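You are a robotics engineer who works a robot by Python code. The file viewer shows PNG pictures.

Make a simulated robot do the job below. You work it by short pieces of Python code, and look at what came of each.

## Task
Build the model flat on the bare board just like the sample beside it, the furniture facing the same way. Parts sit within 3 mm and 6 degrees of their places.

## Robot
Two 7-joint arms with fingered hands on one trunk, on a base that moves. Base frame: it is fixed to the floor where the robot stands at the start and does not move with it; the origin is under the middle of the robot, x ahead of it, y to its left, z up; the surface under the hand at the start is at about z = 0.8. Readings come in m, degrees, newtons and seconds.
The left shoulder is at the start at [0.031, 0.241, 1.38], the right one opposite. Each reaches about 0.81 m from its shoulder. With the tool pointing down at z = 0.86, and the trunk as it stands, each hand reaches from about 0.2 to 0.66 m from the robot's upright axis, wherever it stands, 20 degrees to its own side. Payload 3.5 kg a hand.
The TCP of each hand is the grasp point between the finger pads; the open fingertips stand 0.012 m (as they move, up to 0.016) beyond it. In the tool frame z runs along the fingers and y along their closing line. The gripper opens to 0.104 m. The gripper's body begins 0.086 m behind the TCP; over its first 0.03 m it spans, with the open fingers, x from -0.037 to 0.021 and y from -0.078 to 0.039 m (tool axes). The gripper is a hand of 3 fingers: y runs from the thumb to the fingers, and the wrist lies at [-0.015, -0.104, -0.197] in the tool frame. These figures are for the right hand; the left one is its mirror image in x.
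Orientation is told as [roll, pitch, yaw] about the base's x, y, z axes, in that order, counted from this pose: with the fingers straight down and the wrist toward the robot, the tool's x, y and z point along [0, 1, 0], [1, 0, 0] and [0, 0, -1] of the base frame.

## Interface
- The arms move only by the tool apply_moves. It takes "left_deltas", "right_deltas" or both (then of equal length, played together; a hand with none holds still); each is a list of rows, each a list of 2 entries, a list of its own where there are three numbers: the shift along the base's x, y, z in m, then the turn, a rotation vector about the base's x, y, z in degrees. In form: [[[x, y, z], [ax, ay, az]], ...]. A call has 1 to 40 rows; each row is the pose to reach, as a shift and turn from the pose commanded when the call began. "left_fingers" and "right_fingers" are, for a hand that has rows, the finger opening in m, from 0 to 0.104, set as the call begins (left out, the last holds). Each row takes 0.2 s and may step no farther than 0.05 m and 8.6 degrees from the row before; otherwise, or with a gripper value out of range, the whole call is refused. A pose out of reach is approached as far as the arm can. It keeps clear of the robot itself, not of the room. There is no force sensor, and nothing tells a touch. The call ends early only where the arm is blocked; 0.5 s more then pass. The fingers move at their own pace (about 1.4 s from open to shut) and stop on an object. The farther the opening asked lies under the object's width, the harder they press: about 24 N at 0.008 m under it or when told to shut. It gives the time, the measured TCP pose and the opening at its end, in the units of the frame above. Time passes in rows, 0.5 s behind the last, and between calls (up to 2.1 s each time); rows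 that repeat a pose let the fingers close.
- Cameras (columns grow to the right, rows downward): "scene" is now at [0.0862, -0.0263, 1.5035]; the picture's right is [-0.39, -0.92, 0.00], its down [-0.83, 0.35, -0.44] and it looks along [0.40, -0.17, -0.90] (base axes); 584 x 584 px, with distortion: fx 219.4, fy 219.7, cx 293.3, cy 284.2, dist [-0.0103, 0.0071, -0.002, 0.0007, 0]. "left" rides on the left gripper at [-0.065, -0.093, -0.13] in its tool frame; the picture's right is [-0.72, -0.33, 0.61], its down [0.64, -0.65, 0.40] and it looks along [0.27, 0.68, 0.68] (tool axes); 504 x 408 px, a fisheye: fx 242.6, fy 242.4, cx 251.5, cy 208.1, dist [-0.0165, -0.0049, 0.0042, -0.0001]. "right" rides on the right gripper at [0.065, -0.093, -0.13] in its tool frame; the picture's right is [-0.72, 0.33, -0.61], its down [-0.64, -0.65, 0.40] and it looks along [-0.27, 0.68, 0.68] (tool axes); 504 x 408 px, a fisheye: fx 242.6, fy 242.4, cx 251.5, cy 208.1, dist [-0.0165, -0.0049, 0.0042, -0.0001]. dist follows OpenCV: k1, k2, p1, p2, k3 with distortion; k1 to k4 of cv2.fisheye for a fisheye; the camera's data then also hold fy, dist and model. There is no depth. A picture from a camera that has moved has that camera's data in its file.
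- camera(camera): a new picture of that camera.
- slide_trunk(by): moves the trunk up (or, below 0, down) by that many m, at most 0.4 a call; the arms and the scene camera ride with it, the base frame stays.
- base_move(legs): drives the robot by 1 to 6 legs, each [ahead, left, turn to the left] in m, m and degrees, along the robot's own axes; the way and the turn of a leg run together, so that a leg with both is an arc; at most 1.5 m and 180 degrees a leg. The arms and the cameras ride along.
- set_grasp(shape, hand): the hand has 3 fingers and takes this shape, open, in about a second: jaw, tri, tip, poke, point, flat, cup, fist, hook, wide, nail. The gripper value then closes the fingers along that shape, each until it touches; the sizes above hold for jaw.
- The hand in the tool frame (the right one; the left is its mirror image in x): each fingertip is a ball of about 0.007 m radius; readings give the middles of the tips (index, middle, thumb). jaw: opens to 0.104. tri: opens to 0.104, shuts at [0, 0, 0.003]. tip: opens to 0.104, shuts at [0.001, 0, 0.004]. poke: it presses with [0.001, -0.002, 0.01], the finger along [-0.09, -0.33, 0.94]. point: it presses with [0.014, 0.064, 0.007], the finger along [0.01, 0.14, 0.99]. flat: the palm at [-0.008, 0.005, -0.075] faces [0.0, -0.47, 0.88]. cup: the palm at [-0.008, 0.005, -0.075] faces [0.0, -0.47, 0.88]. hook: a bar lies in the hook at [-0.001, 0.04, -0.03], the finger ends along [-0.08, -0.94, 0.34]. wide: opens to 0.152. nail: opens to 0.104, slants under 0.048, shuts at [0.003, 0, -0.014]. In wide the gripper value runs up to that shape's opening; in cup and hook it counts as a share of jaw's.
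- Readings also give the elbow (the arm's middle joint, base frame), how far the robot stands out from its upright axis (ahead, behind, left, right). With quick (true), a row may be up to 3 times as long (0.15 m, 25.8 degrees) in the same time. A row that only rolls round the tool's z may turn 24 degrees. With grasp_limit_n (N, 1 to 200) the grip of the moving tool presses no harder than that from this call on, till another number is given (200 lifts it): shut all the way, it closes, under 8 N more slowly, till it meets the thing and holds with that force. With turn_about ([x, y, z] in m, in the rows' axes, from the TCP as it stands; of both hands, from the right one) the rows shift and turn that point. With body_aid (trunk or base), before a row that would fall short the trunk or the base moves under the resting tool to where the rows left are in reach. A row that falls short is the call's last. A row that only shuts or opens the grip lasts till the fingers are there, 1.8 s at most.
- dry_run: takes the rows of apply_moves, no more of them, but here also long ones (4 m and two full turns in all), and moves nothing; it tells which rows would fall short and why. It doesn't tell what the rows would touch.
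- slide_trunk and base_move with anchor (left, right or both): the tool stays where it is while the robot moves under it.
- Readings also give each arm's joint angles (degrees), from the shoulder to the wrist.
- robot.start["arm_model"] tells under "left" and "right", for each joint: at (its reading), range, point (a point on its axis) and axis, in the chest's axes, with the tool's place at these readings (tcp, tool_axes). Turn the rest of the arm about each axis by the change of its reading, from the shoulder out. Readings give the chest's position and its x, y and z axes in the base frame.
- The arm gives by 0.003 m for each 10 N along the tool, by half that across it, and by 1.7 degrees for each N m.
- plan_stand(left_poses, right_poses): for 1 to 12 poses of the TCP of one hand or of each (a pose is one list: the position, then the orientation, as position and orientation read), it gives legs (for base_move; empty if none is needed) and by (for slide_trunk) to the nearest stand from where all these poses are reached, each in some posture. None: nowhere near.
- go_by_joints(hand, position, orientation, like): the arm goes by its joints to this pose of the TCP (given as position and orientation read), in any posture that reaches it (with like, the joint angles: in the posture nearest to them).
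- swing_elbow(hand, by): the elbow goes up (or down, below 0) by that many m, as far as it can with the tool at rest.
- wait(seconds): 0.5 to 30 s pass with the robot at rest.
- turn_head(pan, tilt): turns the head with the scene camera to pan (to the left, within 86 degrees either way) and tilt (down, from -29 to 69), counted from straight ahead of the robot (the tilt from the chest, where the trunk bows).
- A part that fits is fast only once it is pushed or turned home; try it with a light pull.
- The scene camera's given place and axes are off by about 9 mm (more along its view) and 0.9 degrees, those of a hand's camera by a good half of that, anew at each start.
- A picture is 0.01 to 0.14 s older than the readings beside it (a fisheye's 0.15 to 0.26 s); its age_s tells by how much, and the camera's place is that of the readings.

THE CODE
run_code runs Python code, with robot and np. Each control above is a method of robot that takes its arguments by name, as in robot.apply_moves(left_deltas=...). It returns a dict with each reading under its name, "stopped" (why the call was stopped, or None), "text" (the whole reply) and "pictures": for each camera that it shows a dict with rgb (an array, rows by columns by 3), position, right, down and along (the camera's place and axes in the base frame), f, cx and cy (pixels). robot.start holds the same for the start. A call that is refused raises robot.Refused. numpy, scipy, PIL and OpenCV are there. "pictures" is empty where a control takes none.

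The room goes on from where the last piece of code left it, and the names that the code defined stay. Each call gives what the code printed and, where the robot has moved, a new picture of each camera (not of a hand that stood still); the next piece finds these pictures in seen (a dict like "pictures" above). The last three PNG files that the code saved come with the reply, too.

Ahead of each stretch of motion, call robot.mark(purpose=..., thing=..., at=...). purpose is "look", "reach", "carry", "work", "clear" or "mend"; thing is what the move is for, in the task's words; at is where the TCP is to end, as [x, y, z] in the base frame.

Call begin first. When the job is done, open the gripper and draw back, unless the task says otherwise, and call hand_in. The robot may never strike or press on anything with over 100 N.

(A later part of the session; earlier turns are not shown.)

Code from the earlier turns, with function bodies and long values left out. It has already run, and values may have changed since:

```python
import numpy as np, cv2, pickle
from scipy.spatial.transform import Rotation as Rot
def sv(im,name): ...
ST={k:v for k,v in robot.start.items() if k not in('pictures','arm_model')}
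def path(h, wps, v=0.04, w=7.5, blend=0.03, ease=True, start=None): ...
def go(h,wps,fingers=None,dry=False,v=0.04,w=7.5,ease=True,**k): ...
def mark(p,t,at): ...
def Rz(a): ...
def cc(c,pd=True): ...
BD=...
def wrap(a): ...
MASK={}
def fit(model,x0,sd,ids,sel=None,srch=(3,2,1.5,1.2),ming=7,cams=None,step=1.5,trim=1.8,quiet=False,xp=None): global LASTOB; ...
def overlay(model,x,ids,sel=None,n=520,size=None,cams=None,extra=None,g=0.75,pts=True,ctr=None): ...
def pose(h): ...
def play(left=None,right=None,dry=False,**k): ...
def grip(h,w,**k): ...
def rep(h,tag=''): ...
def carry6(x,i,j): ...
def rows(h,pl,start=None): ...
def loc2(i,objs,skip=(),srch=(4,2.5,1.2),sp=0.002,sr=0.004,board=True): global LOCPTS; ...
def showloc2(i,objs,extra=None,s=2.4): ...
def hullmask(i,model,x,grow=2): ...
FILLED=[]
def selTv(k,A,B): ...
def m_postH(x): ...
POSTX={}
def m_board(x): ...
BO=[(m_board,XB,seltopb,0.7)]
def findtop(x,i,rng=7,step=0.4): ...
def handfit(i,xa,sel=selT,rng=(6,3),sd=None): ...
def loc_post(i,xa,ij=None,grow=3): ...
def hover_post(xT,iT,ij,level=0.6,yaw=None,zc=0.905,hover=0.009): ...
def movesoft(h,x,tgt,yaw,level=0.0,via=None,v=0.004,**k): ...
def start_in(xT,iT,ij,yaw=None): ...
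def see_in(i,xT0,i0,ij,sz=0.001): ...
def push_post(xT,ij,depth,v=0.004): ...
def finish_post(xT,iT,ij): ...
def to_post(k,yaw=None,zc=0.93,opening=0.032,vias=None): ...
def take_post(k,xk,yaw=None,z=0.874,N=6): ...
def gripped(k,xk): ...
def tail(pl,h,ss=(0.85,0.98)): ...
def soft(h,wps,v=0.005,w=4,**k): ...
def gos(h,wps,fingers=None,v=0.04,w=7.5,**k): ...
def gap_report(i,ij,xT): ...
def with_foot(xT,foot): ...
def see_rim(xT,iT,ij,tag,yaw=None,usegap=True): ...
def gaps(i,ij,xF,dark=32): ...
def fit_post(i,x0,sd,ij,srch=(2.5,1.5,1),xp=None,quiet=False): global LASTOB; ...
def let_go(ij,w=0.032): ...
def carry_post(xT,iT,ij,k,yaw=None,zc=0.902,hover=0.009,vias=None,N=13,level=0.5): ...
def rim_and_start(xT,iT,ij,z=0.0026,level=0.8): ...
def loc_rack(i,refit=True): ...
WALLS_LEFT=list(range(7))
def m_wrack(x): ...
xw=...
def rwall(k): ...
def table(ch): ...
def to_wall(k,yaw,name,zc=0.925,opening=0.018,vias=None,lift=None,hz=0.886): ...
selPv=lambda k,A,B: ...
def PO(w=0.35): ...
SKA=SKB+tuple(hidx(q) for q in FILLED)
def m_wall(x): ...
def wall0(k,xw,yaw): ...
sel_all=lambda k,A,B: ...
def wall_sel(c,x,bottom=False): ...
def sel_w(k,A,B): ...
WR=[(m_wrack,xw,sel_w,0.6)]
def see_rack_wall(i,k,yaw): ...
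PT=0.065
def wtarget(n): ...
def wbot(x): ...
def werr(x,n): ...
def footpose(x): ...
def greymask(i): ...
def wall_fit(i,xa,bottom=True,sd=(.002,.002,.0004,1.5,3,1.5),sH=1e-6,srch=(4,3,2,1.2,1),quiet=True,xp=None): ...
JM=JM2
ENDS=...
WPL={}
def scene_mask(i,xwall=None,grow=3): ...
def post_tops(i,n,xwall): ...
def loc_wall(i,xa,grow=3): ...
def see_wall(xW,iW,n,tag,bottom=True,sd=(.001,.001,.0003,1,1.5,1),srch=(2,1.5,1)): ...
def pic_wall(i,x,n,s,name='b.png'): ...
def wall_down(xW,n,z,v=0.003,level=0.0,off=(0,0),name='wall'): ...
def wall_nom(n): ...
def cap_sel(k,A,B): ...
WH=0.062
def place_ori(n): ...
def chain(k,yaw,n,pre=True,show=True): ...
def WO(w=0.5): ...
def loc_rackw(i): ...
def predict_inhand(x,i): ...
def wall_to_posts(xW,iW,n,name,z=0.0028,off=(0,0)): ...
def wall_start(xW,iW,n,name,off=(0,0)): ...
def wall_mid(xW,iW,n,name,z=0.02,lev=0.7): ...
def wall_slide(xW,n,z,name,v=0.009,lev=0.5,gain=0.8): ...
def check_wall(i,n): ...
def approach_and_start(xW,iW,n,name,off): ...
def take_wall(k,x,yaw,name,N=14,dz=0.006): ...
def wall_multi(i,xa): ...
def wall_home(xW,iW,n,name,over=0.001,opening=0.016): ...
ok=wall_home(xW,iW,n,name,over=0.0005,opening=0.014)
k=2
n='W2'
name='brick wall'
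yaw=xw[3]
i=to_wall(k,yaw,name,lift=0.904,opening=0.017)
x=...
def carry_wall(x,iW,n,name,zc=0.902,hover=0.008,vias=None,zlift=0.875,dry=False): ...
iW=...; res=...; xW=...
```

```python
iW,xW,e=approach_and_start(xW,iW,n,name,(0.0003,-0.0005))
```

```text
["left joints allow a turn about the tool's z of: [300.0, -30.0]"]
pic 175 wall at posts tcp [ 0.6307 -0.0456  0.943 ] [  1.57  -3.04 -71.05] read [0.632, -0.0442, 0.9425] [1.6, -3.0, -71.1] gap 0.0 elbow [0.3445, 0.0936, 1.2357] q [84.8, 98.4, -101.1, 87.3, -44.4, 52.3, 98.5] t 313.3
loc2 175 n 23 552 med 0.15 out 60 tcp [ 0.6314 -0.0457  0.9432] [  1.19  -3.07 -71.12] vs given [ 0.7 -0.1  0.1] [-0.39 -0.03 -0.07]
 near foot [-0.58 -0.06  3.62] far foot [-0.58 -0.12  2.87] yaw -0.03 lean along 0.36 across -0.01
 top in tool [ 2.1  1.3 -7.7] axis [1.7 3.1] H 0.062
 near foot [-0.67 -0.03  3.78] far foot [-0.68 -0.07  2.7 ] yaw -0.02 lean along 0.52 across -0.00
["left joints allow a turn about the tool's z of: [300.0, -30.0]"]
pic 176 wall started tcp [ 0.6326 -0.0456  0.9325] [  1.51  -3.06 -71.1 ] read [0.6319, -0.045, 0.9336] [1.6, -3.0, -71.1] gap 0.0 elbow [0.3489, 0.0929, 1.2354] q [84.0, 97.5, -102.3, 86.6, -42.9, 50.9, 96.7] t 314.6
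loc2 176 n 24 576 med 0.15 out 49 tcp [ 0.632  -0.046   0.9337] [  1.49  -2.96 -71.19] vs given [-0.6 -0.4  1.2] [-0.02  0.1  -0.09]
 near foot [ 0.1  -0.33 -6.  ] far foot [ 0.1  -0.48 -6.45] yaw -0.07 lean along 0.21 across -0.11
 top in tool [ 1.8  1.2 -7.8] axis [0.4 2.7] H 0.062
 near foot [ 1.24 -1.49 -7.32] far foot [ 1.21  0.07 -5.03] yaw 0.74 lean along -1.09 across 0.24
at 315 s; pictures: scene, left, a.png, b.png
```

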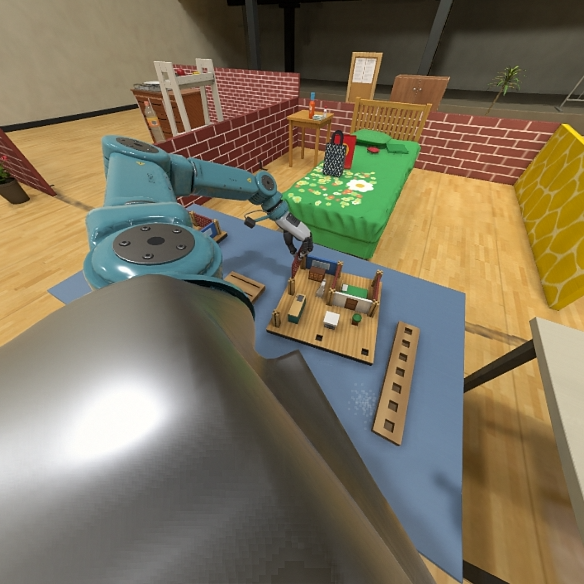

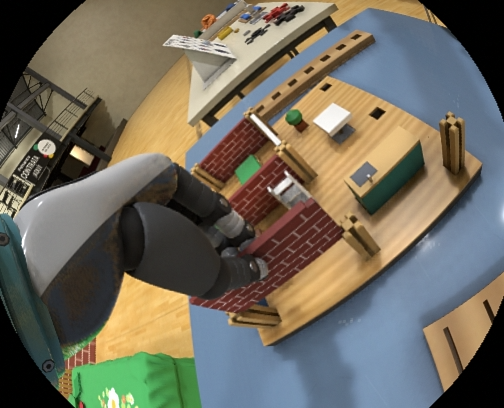

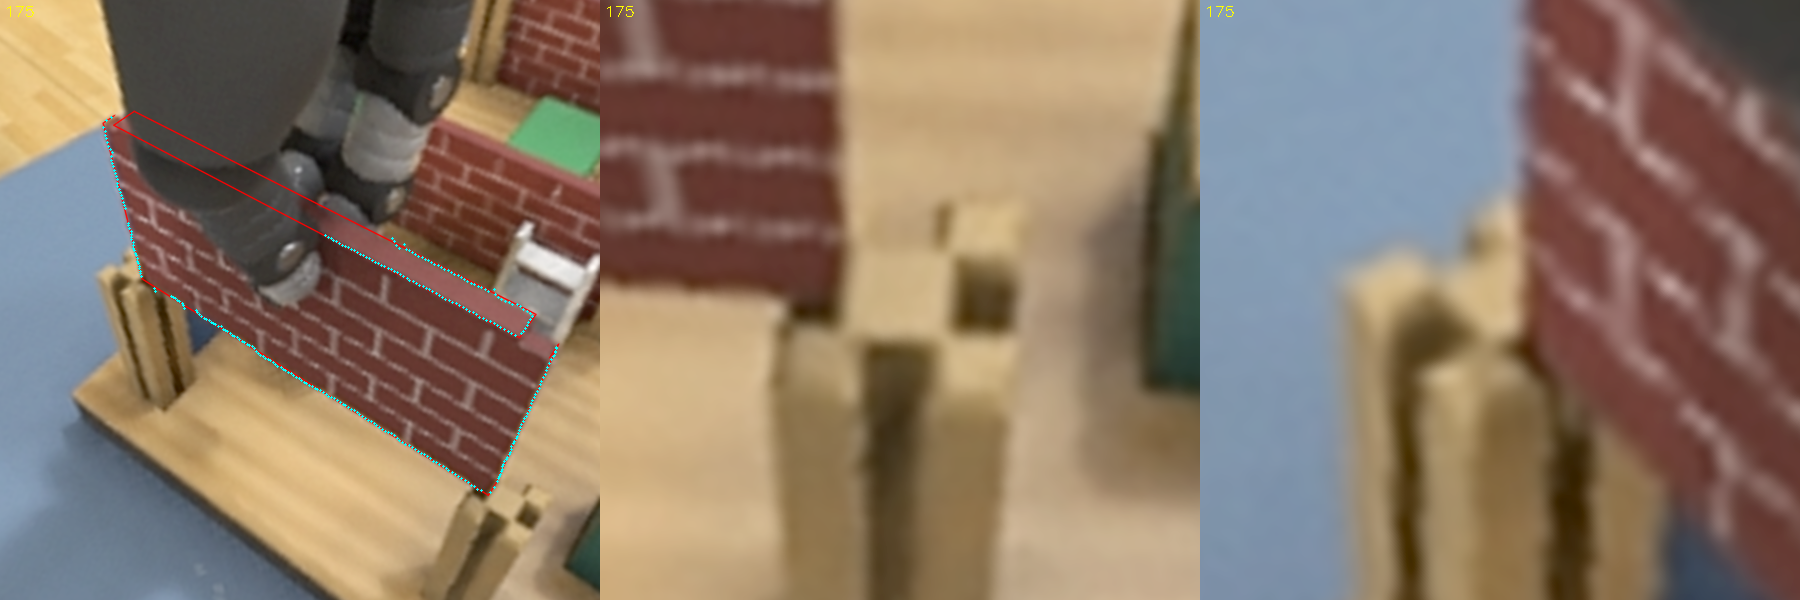

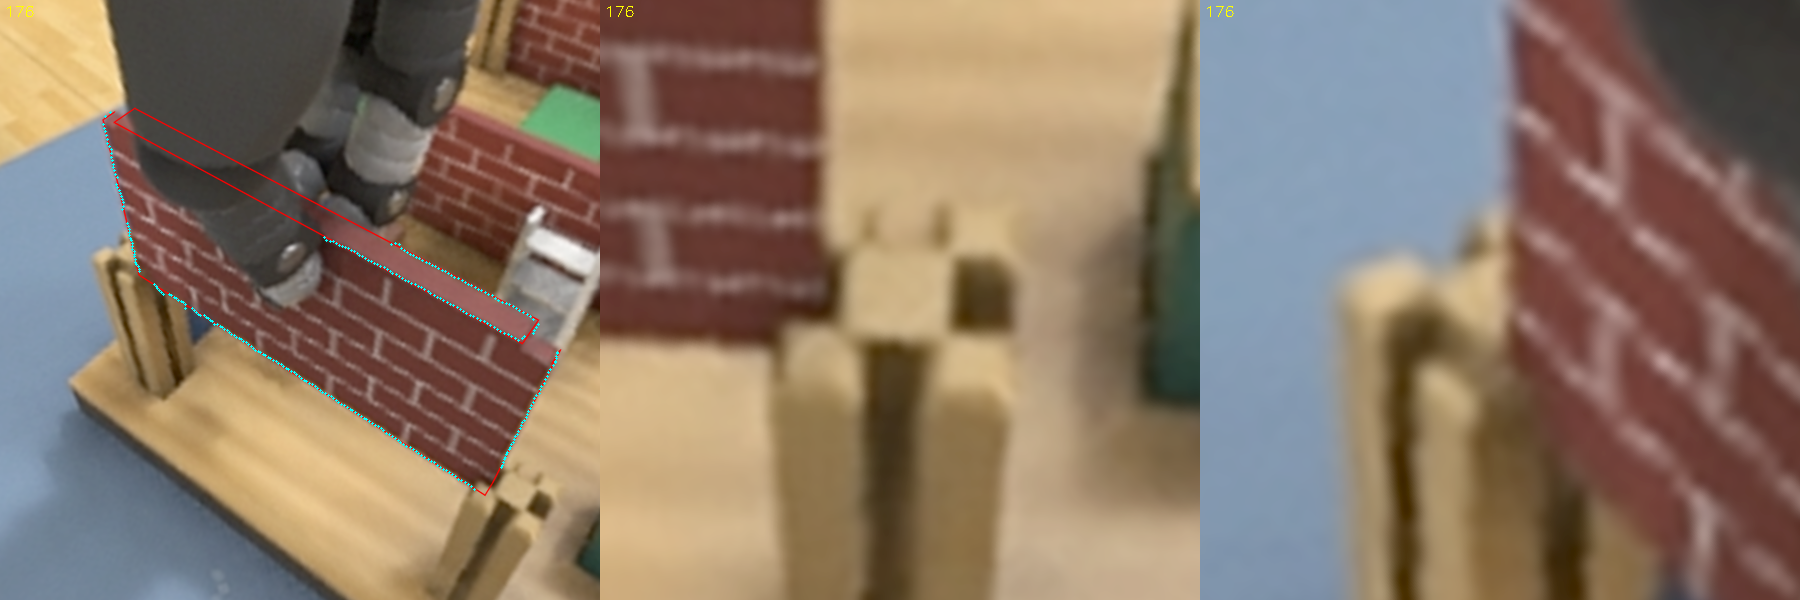

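```python
iW,xW=wall_mid(xW,iW,n,name,z=0.024,lev=0.8)
e=werr(xW,n)
if e[:,2].max()<-0.036 and np.abs(e[:,:2]).max()<0.002:
    ok=wall_home(xW,iW,n,name); print(ok)
    for k_,yaw_,nn in ((0,-170,'W1'),(0,10,'W1'),(1,10,'W4')): chain(k_,yaw_,nn)
```

```text
slide [ -0.2   0.4 -34.8]
["left joints allow a turn about the tool's z of: [300.0, -30.0]"]
pic 177 wall half way tcp [ 0.6319 -0.0458  0.8977] [  0.71  -3.03 -71.27] read [0.6324, -0.0464, 0.8974] [0.8, -3.0, -71.4] gap 0.0 elbow [0.3668, 0.0825, 1.2293] q [81.1, 93.8, -106.5, 82.5, -36.0, 47.7, 89.4] t 316.0
loc2 177 n 22 586 med 0.14 out 52 tcp [ 0.6314 -0.046   0.8992] [  0.92  -2.95 -71.51] vs given [-0.5 -0.2  1.5] [ 0.21  0.09 -0.24]
 near foot [  0.11  -0.98 -41.25] far foot [  0.1   -0.16 -40.16] yaw 0.39 lean along -0.52 across 0.22
 near foot [ -0.01  -1.17 -41.51] far foot [ -0.02  -0.13 -40.16] yaw 0.49 lean along -0.64 across 0.16
 near foot [ -0.01  -1.17 -41.51] far foot [ -0.02  -0.13 -40.16] yaw 0.49 lean along -0.64 across 0.16
 slide [  0.3   0.3 -25.2]
["left joints allow a turn about the tool's z of: [300.0, -30.0]"]
pic 178 wall home tcp [ 0.6327 -0.0453  0.875 ] [  0.72  -3.08 -71.78] read [0.6312, -0.0463, 0.8759] [0.7, -2.9, -71.8] gap 0.0 elbow [0.3757, 0.0767, 1.2264] q [78.7, 90.8, -109.0, 79.2, -30.4, 45.9, 83.4] t 317.3
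loc2 178 n 23 606 med 0.17 out 90 tcp [ 0.6317 -0.046   0.8769] [  0.99  -2.97 -72.02] vs given [-1.  -0.7  1.9] [ 0.27  0.11 -0.24]
 top above board (carried) 63.9
 top above board (fit) 63.7 193
["left joints allow a turn about the tool's z of: [300.0, -30.0]"]
pic 179 wall free tcp [ 0.6312 -0.0453  0.8737] [  0.74  -3.09 -71.83] read [0.6327, -0.0451, 0.8721] [0.7, -2.9, -71.8] gap 0.0144 elbow [0.3789, 0.0788, 1.2273] q [78.5, 90.7, -109.1, 79.1, -30.0, 45.7, 83.0] t 318.6
loc2 179 n 23 537 med 0.19 out 94 tcp [ 0.632  -0.0456  0.8741] [  0.94  -2.95 -72.05] vs given [ 0.8 -0.3  0.4] [ 0.2   0.14 -0.22]
 wall top off (along, across, up) [-0.4  -0.83  1.34]
True
0 -170 W1 ok
0 10 W1 left hand would fall short: row 4, 5, 6, 8, 9, 10, 11 (row 4: joint 2, 3 at its end (1 is at the shoulder); short by 0.019 m and 0.0 degrees; another posture of the arm reaches the last pose; with body_aid the robot looks for a place from which the rows are in reach)
left fingertips at the last pose, as now bent (base frame): [[0.51, -0.104, 0.864], [0.526, -0.098, 0.864], [0.506, -0.072, 0.863]]
1 10 W4 left hand would fall short: row 8, 9, 10, 11 (row 8: joint 4 at its end (1 is at the shoulder); short by 0.455 m and 10.0 degrees; another posture of the arm reaches the last pose; with body_aid the robot looks for a place from which the rows are in reach)
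left fingertips at the last pose, as now bent (base frame): [[0.775, -0.208, 0.864], [0.77, -0.192, 0.864], [0.744, -0.213, 0.863]]
at 319 s; pictures: scene, left, a.png
```

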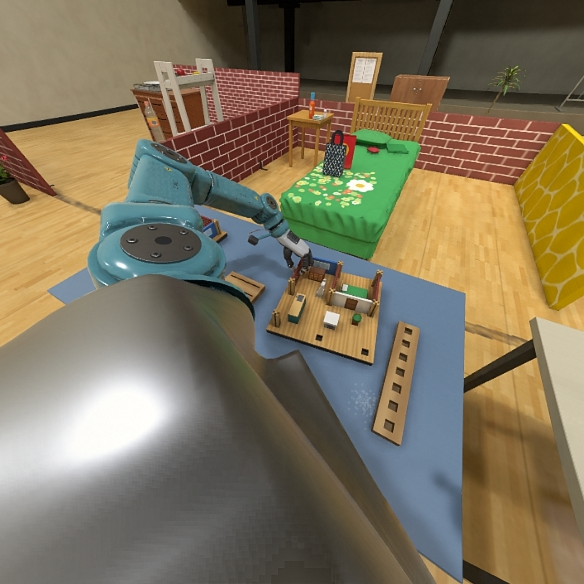

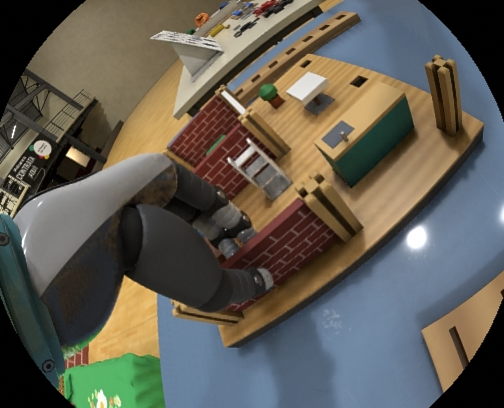

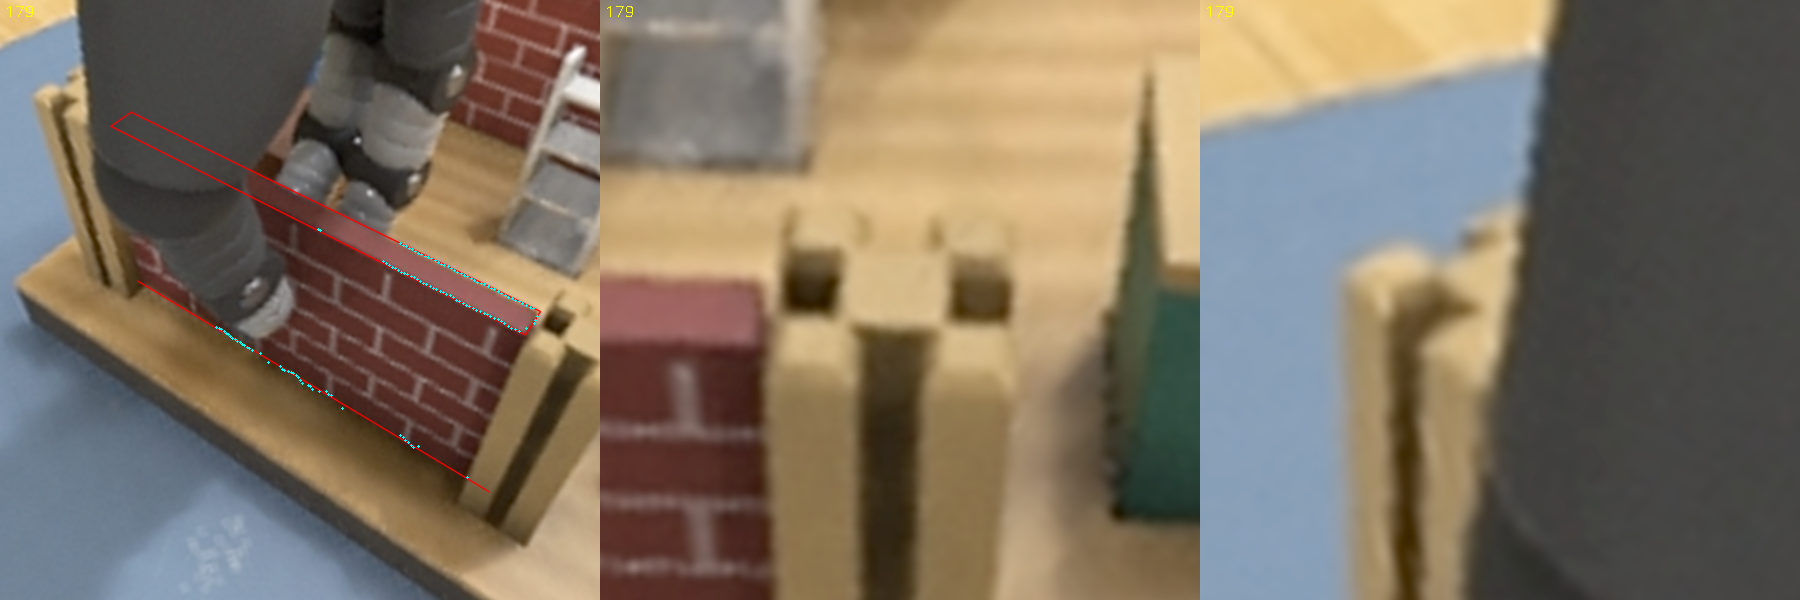

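```python
import inspect
print(pose('left'), WALLS_LEFT, xw)
print(WPL)
```

```text
(array([ 0.63200991, -0.04555575,  0.874086  ]), array([[ 0.95091922,  0.30783258,  0.0314918 ],
       [ 0.30900521, -0.9500434 , -0.04396959],
       [ 0.01638331,  0.05154266, -0.9985364 ]])) [0, 1] [ 0.38603731  0.07132549  0.8223      9.86209593  0.00003474 -0.00003466  0.28935402  0.14420372  0.04205621  0.004       0.1203      0.0411      0.007       0.108
  0.003     ]
{'W7': array([ 0.71870069, -0.29149021,  0.88278697, 19.09604703,  0.        ,  0.        ,  0.1203    ,  0.004     ,  0.062     ,  0.108     ,  0.007     ,  0.003     ]), 'W6': array([  0.63601319,  -0.25133227,   0.88278697, 109.09604703,   0.        ,   0.        ,   0.1203    ,   0.004     ,   0.062     ,   0.108     ,   0.007     ,
         0.003     ]), 'W5': array([ 0.67617113, -0.16864477,  0.88278697, 19.09604703,  0.        ,  0.        ,  0.1203    ,  0.004     ,  0.062     ,  0.108     ,  0.007     ,  0.003     ]), 'W3': array([  0.71632908,  -0.08595726,   0.88278697, 109.09604703,   0.        ,   0.        ,   0.1203    ,   0.004     ,   0.062     ,   0.108     ,   0.007     ,
         0.003     ]), 'W2': array([ 0.63364157, -0.04579932,  0.88278697, 19.09604703,  0.        ,  0.        ,  0.1203    ,  0.004     ,  0.062     ,  0.108     ,  0.007     ,  0.003     ])}
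at 319 s; pictures: none, as the robot has not moved
```

```python
k,n,name,yaw=0,'W1','brick wall',xw[3]-180
print(chain(k,yaw,n))
mark('clear','brick wall',pose('left')[0]+[0,0,0.035])
i=to_wall(k,yaw,name,lift=0.904,opening=0.017)
if i is not None:
    loc_rackw(i); x=see_rack_wall(i,k,yaw); chain(k,yaw,n,pre=False)
print(ST['left_joint_angles'] if 'left_joint_angles' in ST else [kk for kk in ST])
```

```text
0 -170.13790407033332 W1 ok
True
DRY: every row is in reach
["left joints allow a turn about the tool's z of: [50.0, -150.0]"]
pic 180 over wall 0 tcp [0.2603 0.051  0.8842] [  -0.38    0.06 -169.9 ] read [0.2605, 0.0515, 0.8854] [-0.4, 0.0, -169.9] gap 0.0152 elbow [0.1879, 0.1077, 1.2951] q [72.4, 129.1, -120.1, 125.7, -88.5, 75.2, 23.8] t 322.6
loc2 180 n 0 222 med 0.11 out 1 tcp [0.2618 0.0529 0.8853] [  -0.41    0.01 -170.11] vs given [1.4 2.  1.1] [-0.04 -0.05 -0.21]
 wall 0 off [-0.1   0.22 -0.11] [ 0.62 -0.31 -2.2 ]
0 -170.13790407033332 W1 ok
['stopped', 'text', 'clock', 'left_position', 'left_orientation', 'left_finger_gap', 'left_shape', 'left_fingertips', 'left_joint angles', 'left_elbow', 'right_position', 'right_orientation', 'right_finger_gap', 'right_shape', 'right_fingertips', 'right_joint angles', 'right_elbow', 'trunk travel left (down, up)', 'robot x, y, heading', 'stands out', 'chest position', 'chest axes', 'head pan, tilt', "left joints allow a turn about the tool's z of", 'taken', "right joints allow a turn about the tool's z of", 'cut short', 'left hand out of reach, approached as far as the arm can']
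at 323 s; pictures: scene, left
```

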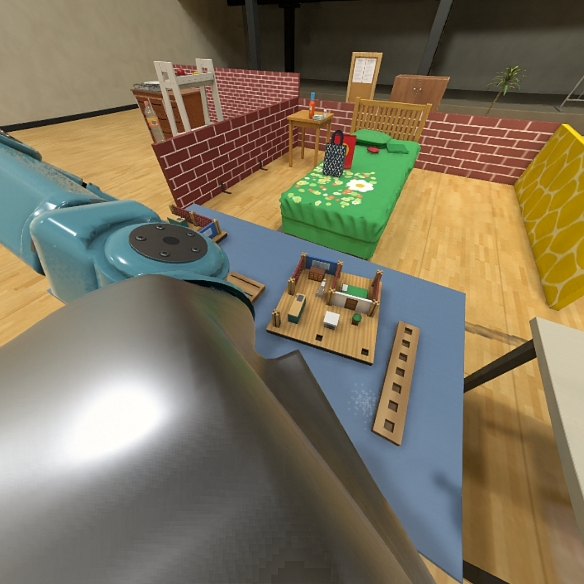

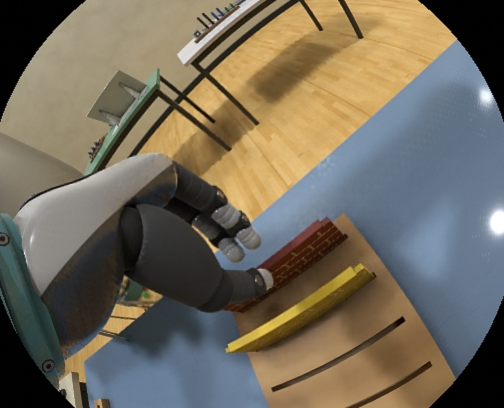

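```python
print(x)
s=wall_sel(cc(i),x)
sv(overlay(m_wall,x,[i],sel=s,n=700,size=0.16)[0],'a.png')
```

```text
[  0.26163767   0.04993864   0.86629053 -79.52213974  -0.30838448  -2.2012782    0.1203       0.004        0.0441       0.108        0.00699995   0.003     ]
at 323 s; pictures: a.png
```

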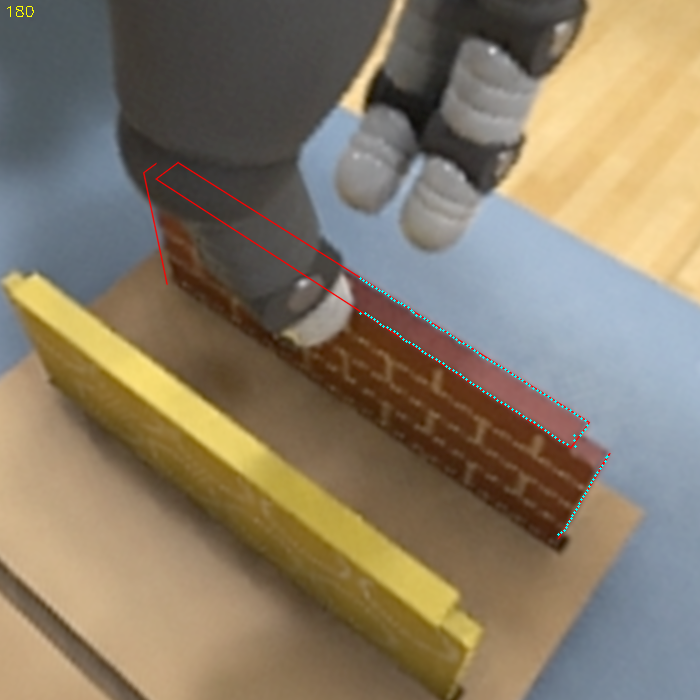

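```python
res=take_wall(k,x,yaw,name,dz=0.006)
if res: iW,xW=res; print(xW)
```

```text
["left joints allow a turn about the tool's z of: [70.0, -140.0]"]
pic 181 around wall tcp [0.2607 0.05   0.8584] [  -0.43    0.11 -169.92] read [0.2594, 0.0504, 0.8592] [-0.4, 0.0, -169.9] gap 0.013 elbow [0.2052, 0.1095, 1.2789] q [75.6, 125.2, -126.6, 122.5, -90.6, 71.8, 25.1] t 324.2
loc2 181 n 0 226 med 0.13 out 3 tcp [0.2613 0.0517 0.8597] [  -0.48    0.08 -170.04] vs given [0.6 1.6 1.3] [-0.05 -0.03 -0.12]
 wall off the jaw [ 0.21  0.32 -6.6 ]
["left joints allow a turn about the tool's z of: [70.0, -140.0]"]
pic 182 wall gripped tcp [0.2603 0.0501 0.8586] [  -0.45    0.08 -169.89] read [0.2591, 0.0505, 0.8593] [-0.4, 0.0, -169.9] gap 0.0001 elbow [0.2052, 0.1095, 1.2789] q [75.6, 125.2, -126.6, 122.5, -90.6, 71.8, 25.1] t 325.3
loc2 182 n 0 192 med 0.10 out 0 tcp [0.2606 0.0518 0.8599] [  -0.47    0.04 -170.03] vs given [0.3 1.7 1.3] [-0.02 -0.03 -0.14]
 gripped: moved [-0.24 -0.12 -0.34] [-0.43  0.02  0.63] in tool [ 2.  -0.4 -6.1] [[-0.0059, 0.0053, 0.0046], [0.0111, 0.0075, 0.0036], [0.0002, -0.0083, 0.0032]]
[  0.26139957   0.0498218    0.8659513  -79.95029936  -0.28499692  -1.56658193   0.1203       0.004        0.0441       0.108        0.00699989   0.003     ]
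at 325 s; pictures: scene, left, a.png
```

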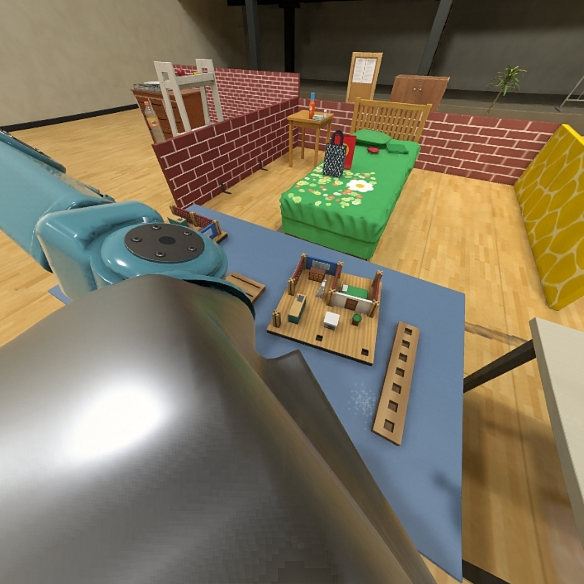

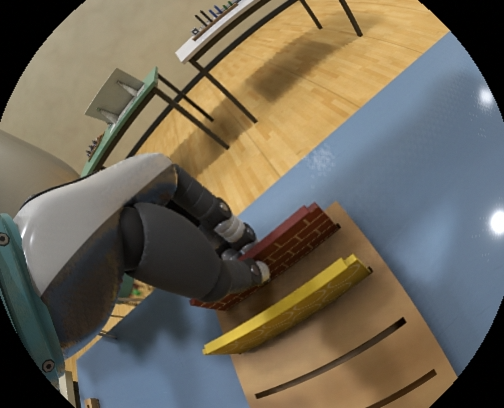

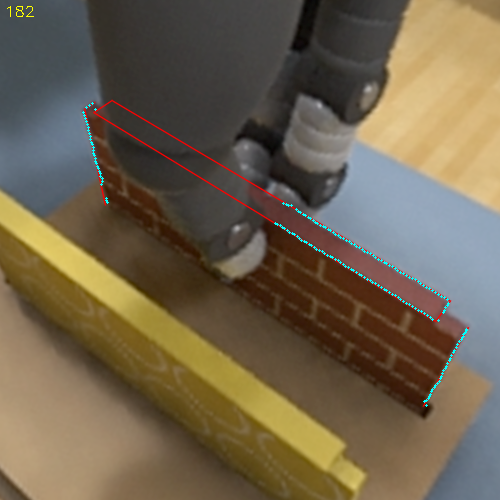

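```python
res=carry_wall(xW,iW,n,name)
if res: iW,xW=res
```

```text
DRY: every row is in reach
["left joints allow a turn about the tool's z of: [210.0, -30.0]"]
pic 183 wall over posts tcp [ 0.5088 -0.0913  0.9478] [  0.11  -3.75 -70.7 ] read [0.5088, -0.0923, 0.9485] [0.2, -3.7, -70.7] gap 0.0001 elbow [0.2536, 0.1128, 1.2797] q [72.8, 116.9, -97.7, 119.9, -49.0, 37.8, 105.0] t 329.8
loc2 183 n 32 397 med 0.23 out 65 tcp [ 0.5081 -0.0924  0.9491] [  0.23  -3.61 -70.8 ] vs given [-0.7 -1.1  1.4] [ 0.11  0.14 -0.1 ]
 near foot [-0.78 -2.81  7.19] far foot [-0.78 -2.29  7.66] yaw 0.25 lean along -0.23 across -0.08
 scores [208, 208, 207, 125, 114]
 top in tool [ 1.5  1.4 -6.4] axis [-0.4  3.6] H 0.062
 near foot [-1.64 -1.2   7.27] far foot [-1.78 -6.86  8.5 ] yaw -2.70 lean along -0.58 across 0.03
 post tops off [[-0.12, -1.09], [0.95, -1.29]]
at 330 s; pictures: scene, left, b.png
```

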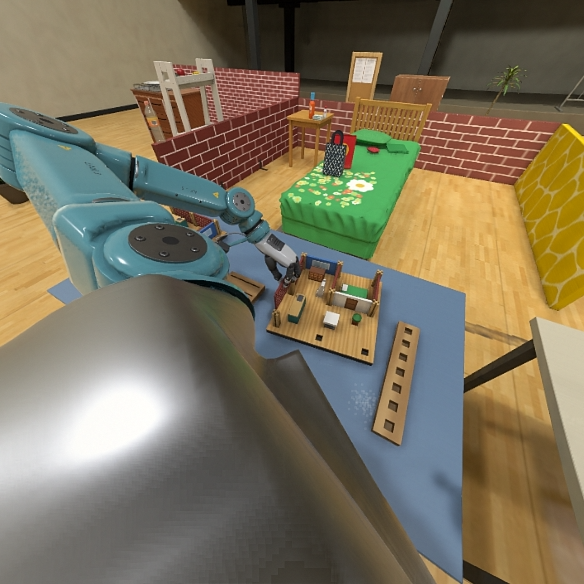

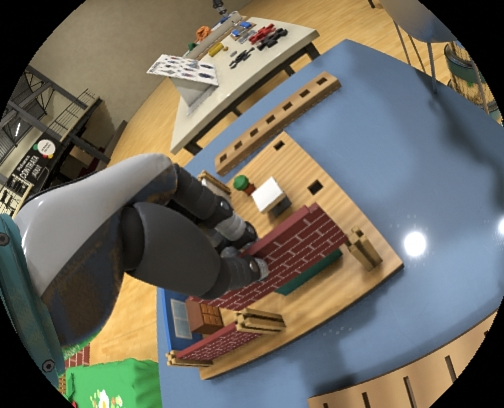

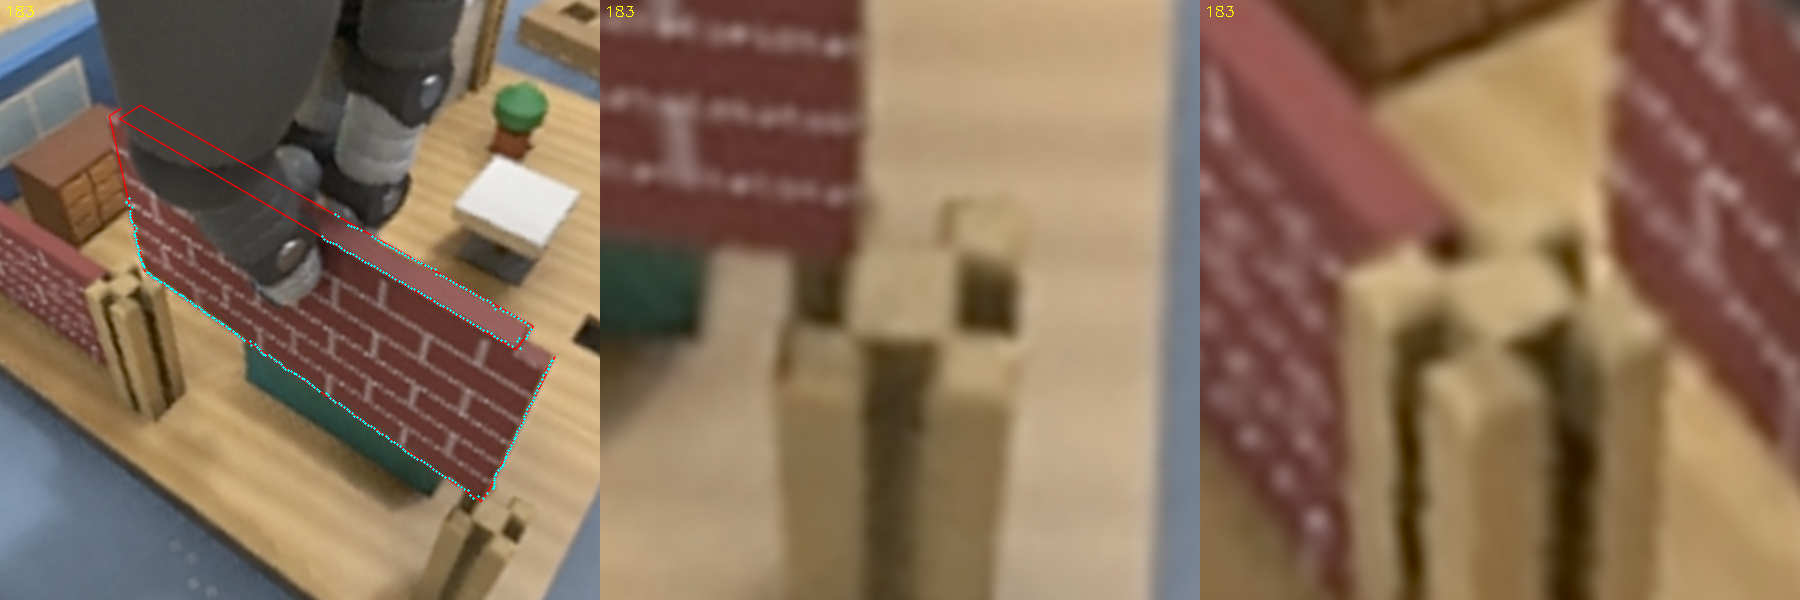

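```python
loc_wall(iW,xW,4)
sv(showloc2(iW,BO+PO()).crop((330,250,1100,980)).resize((1386,1314)),'a.png')
xW2,s=wall_multi(iW,xW); werr(xW2,n); post_tops(iW,n,xW2)
```

```text
loc2 183 n 32 402 med 0.23 out 65 tcp [ 0.5081 -0.0924  0.9493] [  0.24  -3.59 -70.8 ] vs given [-0.7 -1.1  1.5] [ 0.13  0.16 -0.1 ]
Traceback (most recent call last):
  File "code194", line 2, in <module>
    sv(showloc2(iW,BO+PO()).crop((330,250,1100,980)).resize((1386,1314)),'a.png')
       ^^^^^^^^^^^^^^^^^^^^^^^^^
AttributeError: 'numpy.ndarray' object has no attribute 'crop'
at 330 s; pictures: none, as the robot has not moved
```

```python
im=showloc2(iW,BO+PO(),s=4.5)
sv(im[540:1760,680:1900],'a.png')
xW2,s=wall_multi(iW,xW); werr(xW2,n); post_tops(iW,n,xW2)
```

```text
scores [209, 209, 209, 208, 182]
 top in tool [ 1.5  1.4 -6.5] axis [-0.3  3.6] H 0.062
 near foot [-1.67 -1.12  7.49] far foot [-1.81 -6.81  8.72] yaw -2.71 lean along -0.59 across 0.03
 post tops off [[-0.1, -1.11], [1.04, -1.33]]
at 330 s; pictures: a.png
```

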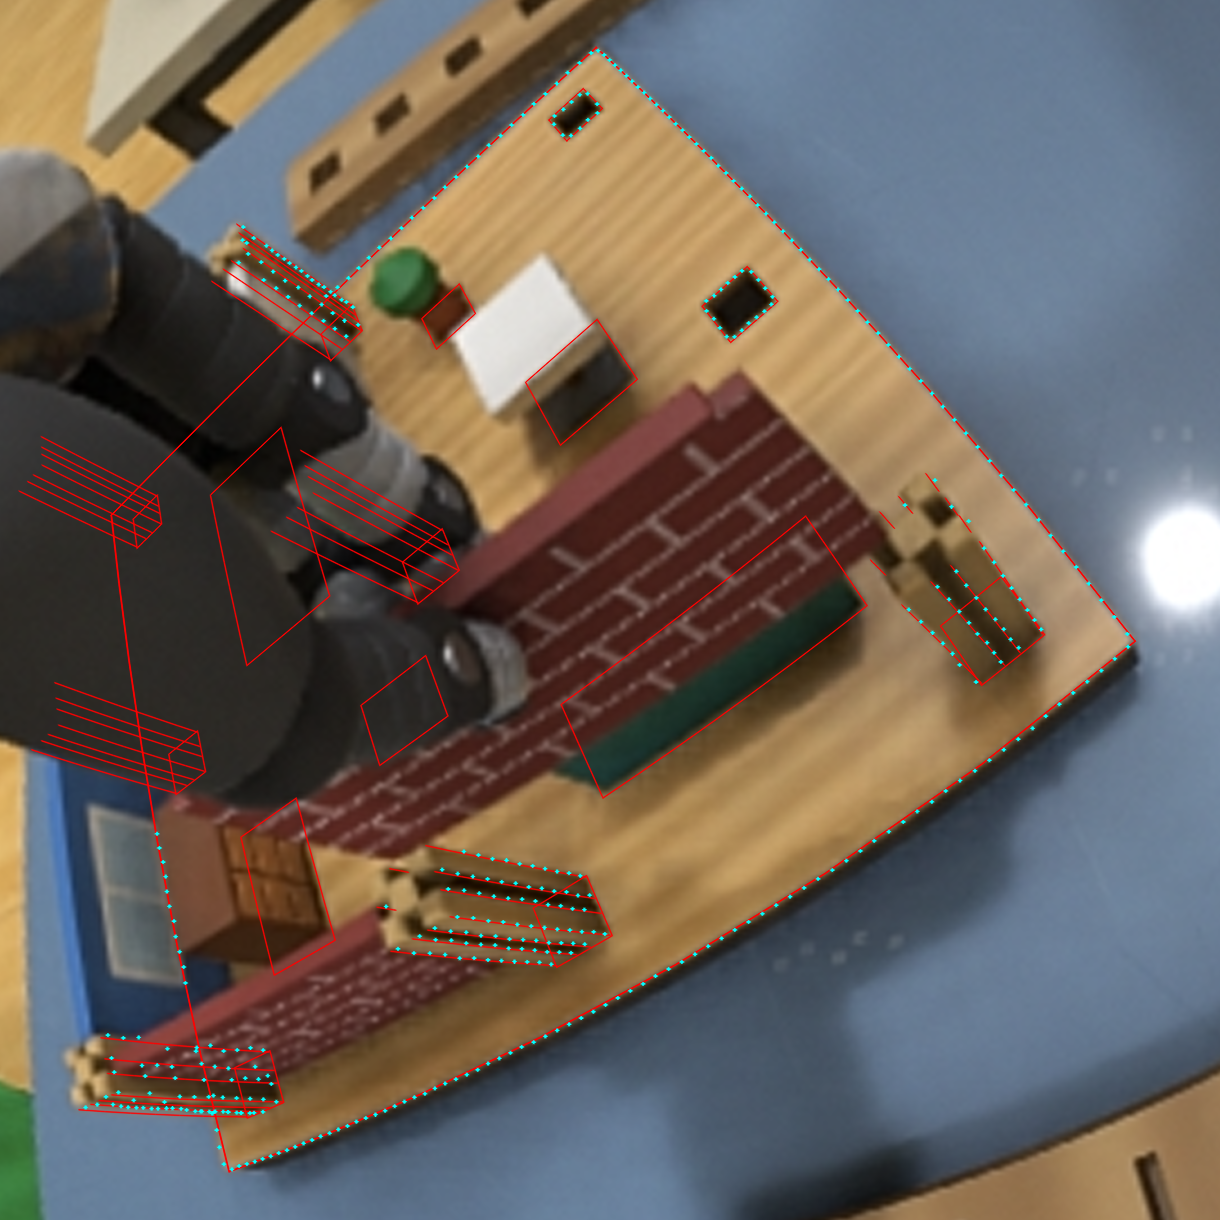

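```python
def loc3(i,xa,grow=3,posts=None,w=0.3):
    m=scene_mask(i,xa,grow)
    for nn,xx in WPL.items(): m|=hullmask(i,m_wall,xx,2)
    MASK[i]=m; loc2(i,BO+[(m_postH,POSTX[q],selPv,w) for q in (posts or FILLED)],skip=SKA); MASK[i]=JM.copy()
print(BO)
loc3(iW,xW,posts=[(-1,1),(0,1)],w=0.2)
xW2,s=wall_multi(iW,xW); werr(xW2,n); post_tops(iW,n,xW2)
im=showloc2(iW,BO+PO(),s=4.5)
sv(im[540:1760,680:1900],'a.png')
ims=[]
for q in ENDS[n]:
    x0=POSTX[q].copy(); MASK[iW]=scene_mask(iW,xW2,1)
    y=fit(m_postH,x0,[.001,.001,1e-5,1,.6,.6]+[1e-6]*4,[iW],sel=selTv,srch=(1.5,1,1),ming=4,trim=1.2,step=1,quiet=True)
    ims+=overlay(m_postH,y,[iW],sel=selTv,n=600,size=0.04); MASK[iW]=JM.copy()
sv(np.hstack(ims),'b.png')
```

```text
[(<function m_board at 0x7f78d83253a0>, array([ 0.61474841, -0.18990955,  0.82078697, 19.09604703,  0.        ,  0.        ,  0.31      ,  0.31      ]), <function <lambda> at 0x7f78d81c2980>, 0.7)]
loc2 183 n 32 244 med 0.13 out 39 tcp [ 0.508  -0.0925  0.9481] [  0.23  -3.76 -70.76] vs given [-0.8 -1.2  0.3] [ 0.12 -0.01 -0.06]
 scores [207, 207, 171, 165, 165]
 top in tool [ 1.5  1.2 -6.8] axis [-0.3  3.5] H 0.062
 near foot [-1.9  -1.19  6.66] far foot [-2.05 -6.92  7.76] yaw -2.73 lean along -0.51 across 0.27
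 post tops off [[-0.29, -0.89], [0.08, -1.04]]
at 330 s; pictures: a.png, b.png
```

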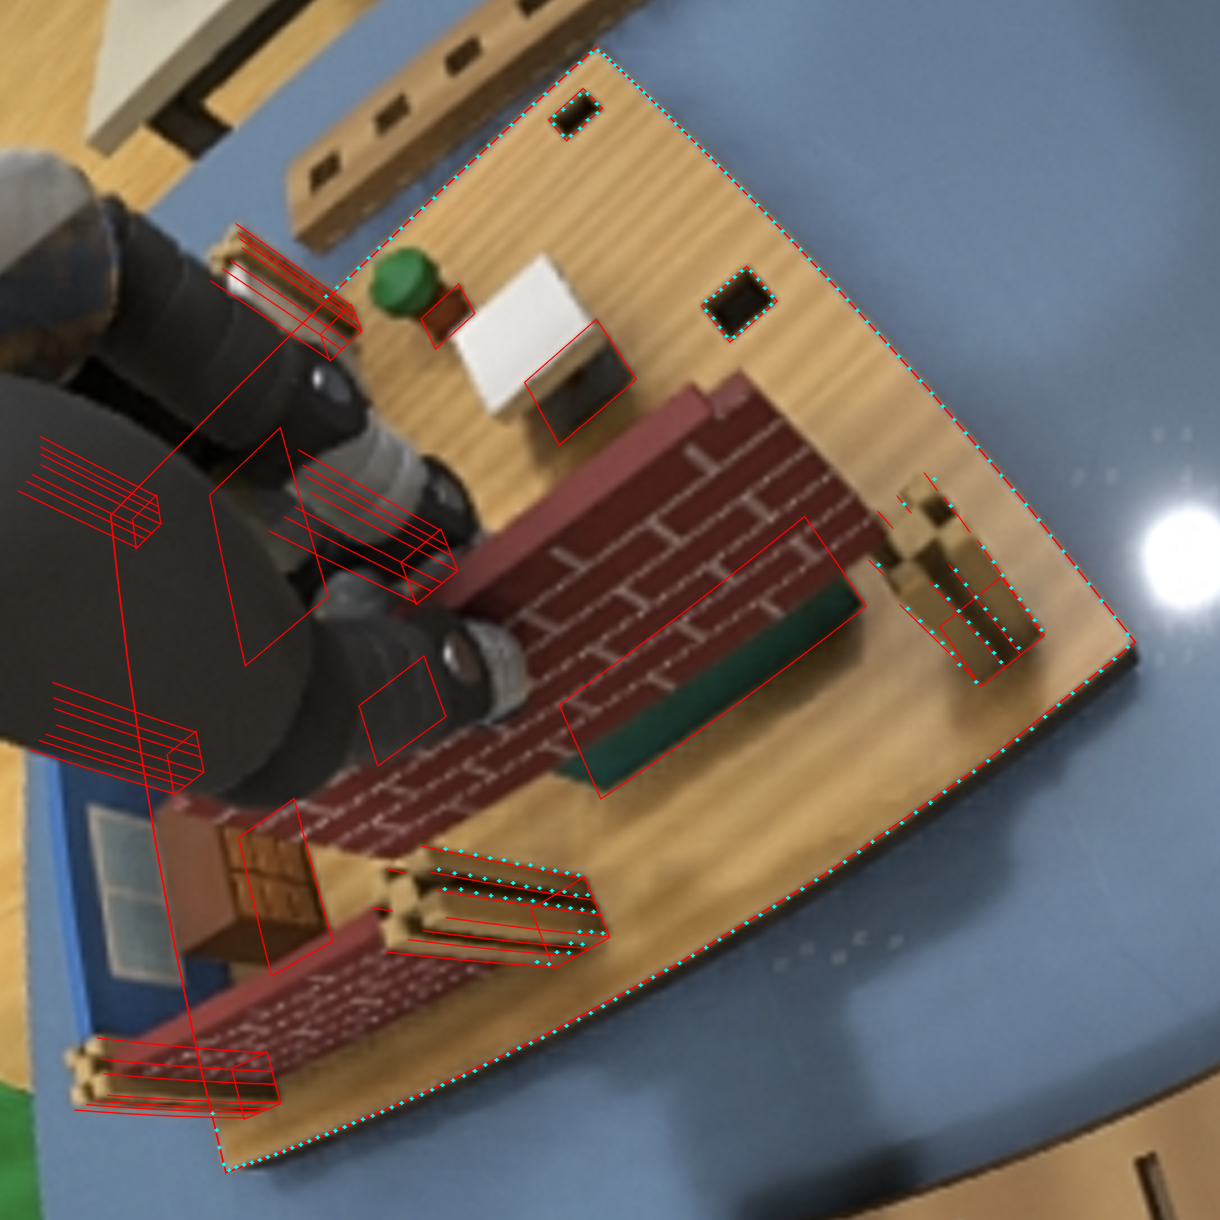

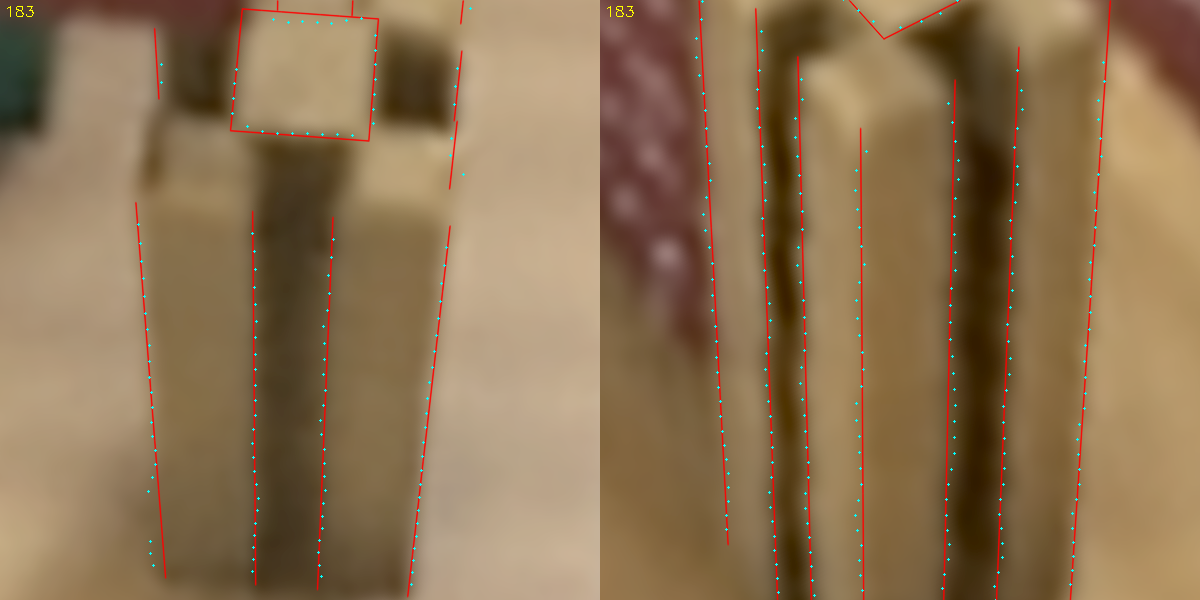

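```python
xW=xW2
LOCPOSTS=[(-1,1),(0,1)]
def loc_wall(i,xa,grow=3): loc3(i,xa,grow,posts=LOCPOSTS,w=0.2)
iW,xW,e=approach_and_start(xW,iW,n,name,(0.0,-0.0006))
print(e*1000)
```

```text
["left joints allow a turn about the tool's z of: [220.0, -30.0]"]
pic 184 wall at posts tcp [ 0.5091 -0.0866  0.9431] [  0.04  -3.16 -68.09] read [0.509, -0.0884, 0.9446] [-0.1, -3.1, -68.1] gap 0.0001 elbow [0.2548, 0.1152, 1.2766] q [73.5, 117.2, -99.0, 120.1, -50.8, 36.2, 107.8] t 330.7
loc2 184 n 32 248 med 0.13 out 37 tcp [ 0.5085 -0.0889  0.9439] [  0.04  -3.27 -68.16] vs given [-0.6 -2.3  0.8] [ 0.   -0.11 -0.06]
 near foot [-0.42 -0.12  2.68] far foot [-0.42 -0.42  3.34] yaw -0.14 lean along -0.31 across -0.23
 top in tool [ 1.8  3.2 -6.9] axis [-3.2  5.6] H 0.062
 near foot [3.05 2.11 0.18] far foot [ 2.81 -2.    6.49] yaw -1.89 lean along -3.09 across -2.45
[[ 3.0494325   2.11114054  0.1819818 ]
 [ 2.81378269 -1.99986978  6.4860608 ]]
at 331 s; pictures: scene, left, a.png
```

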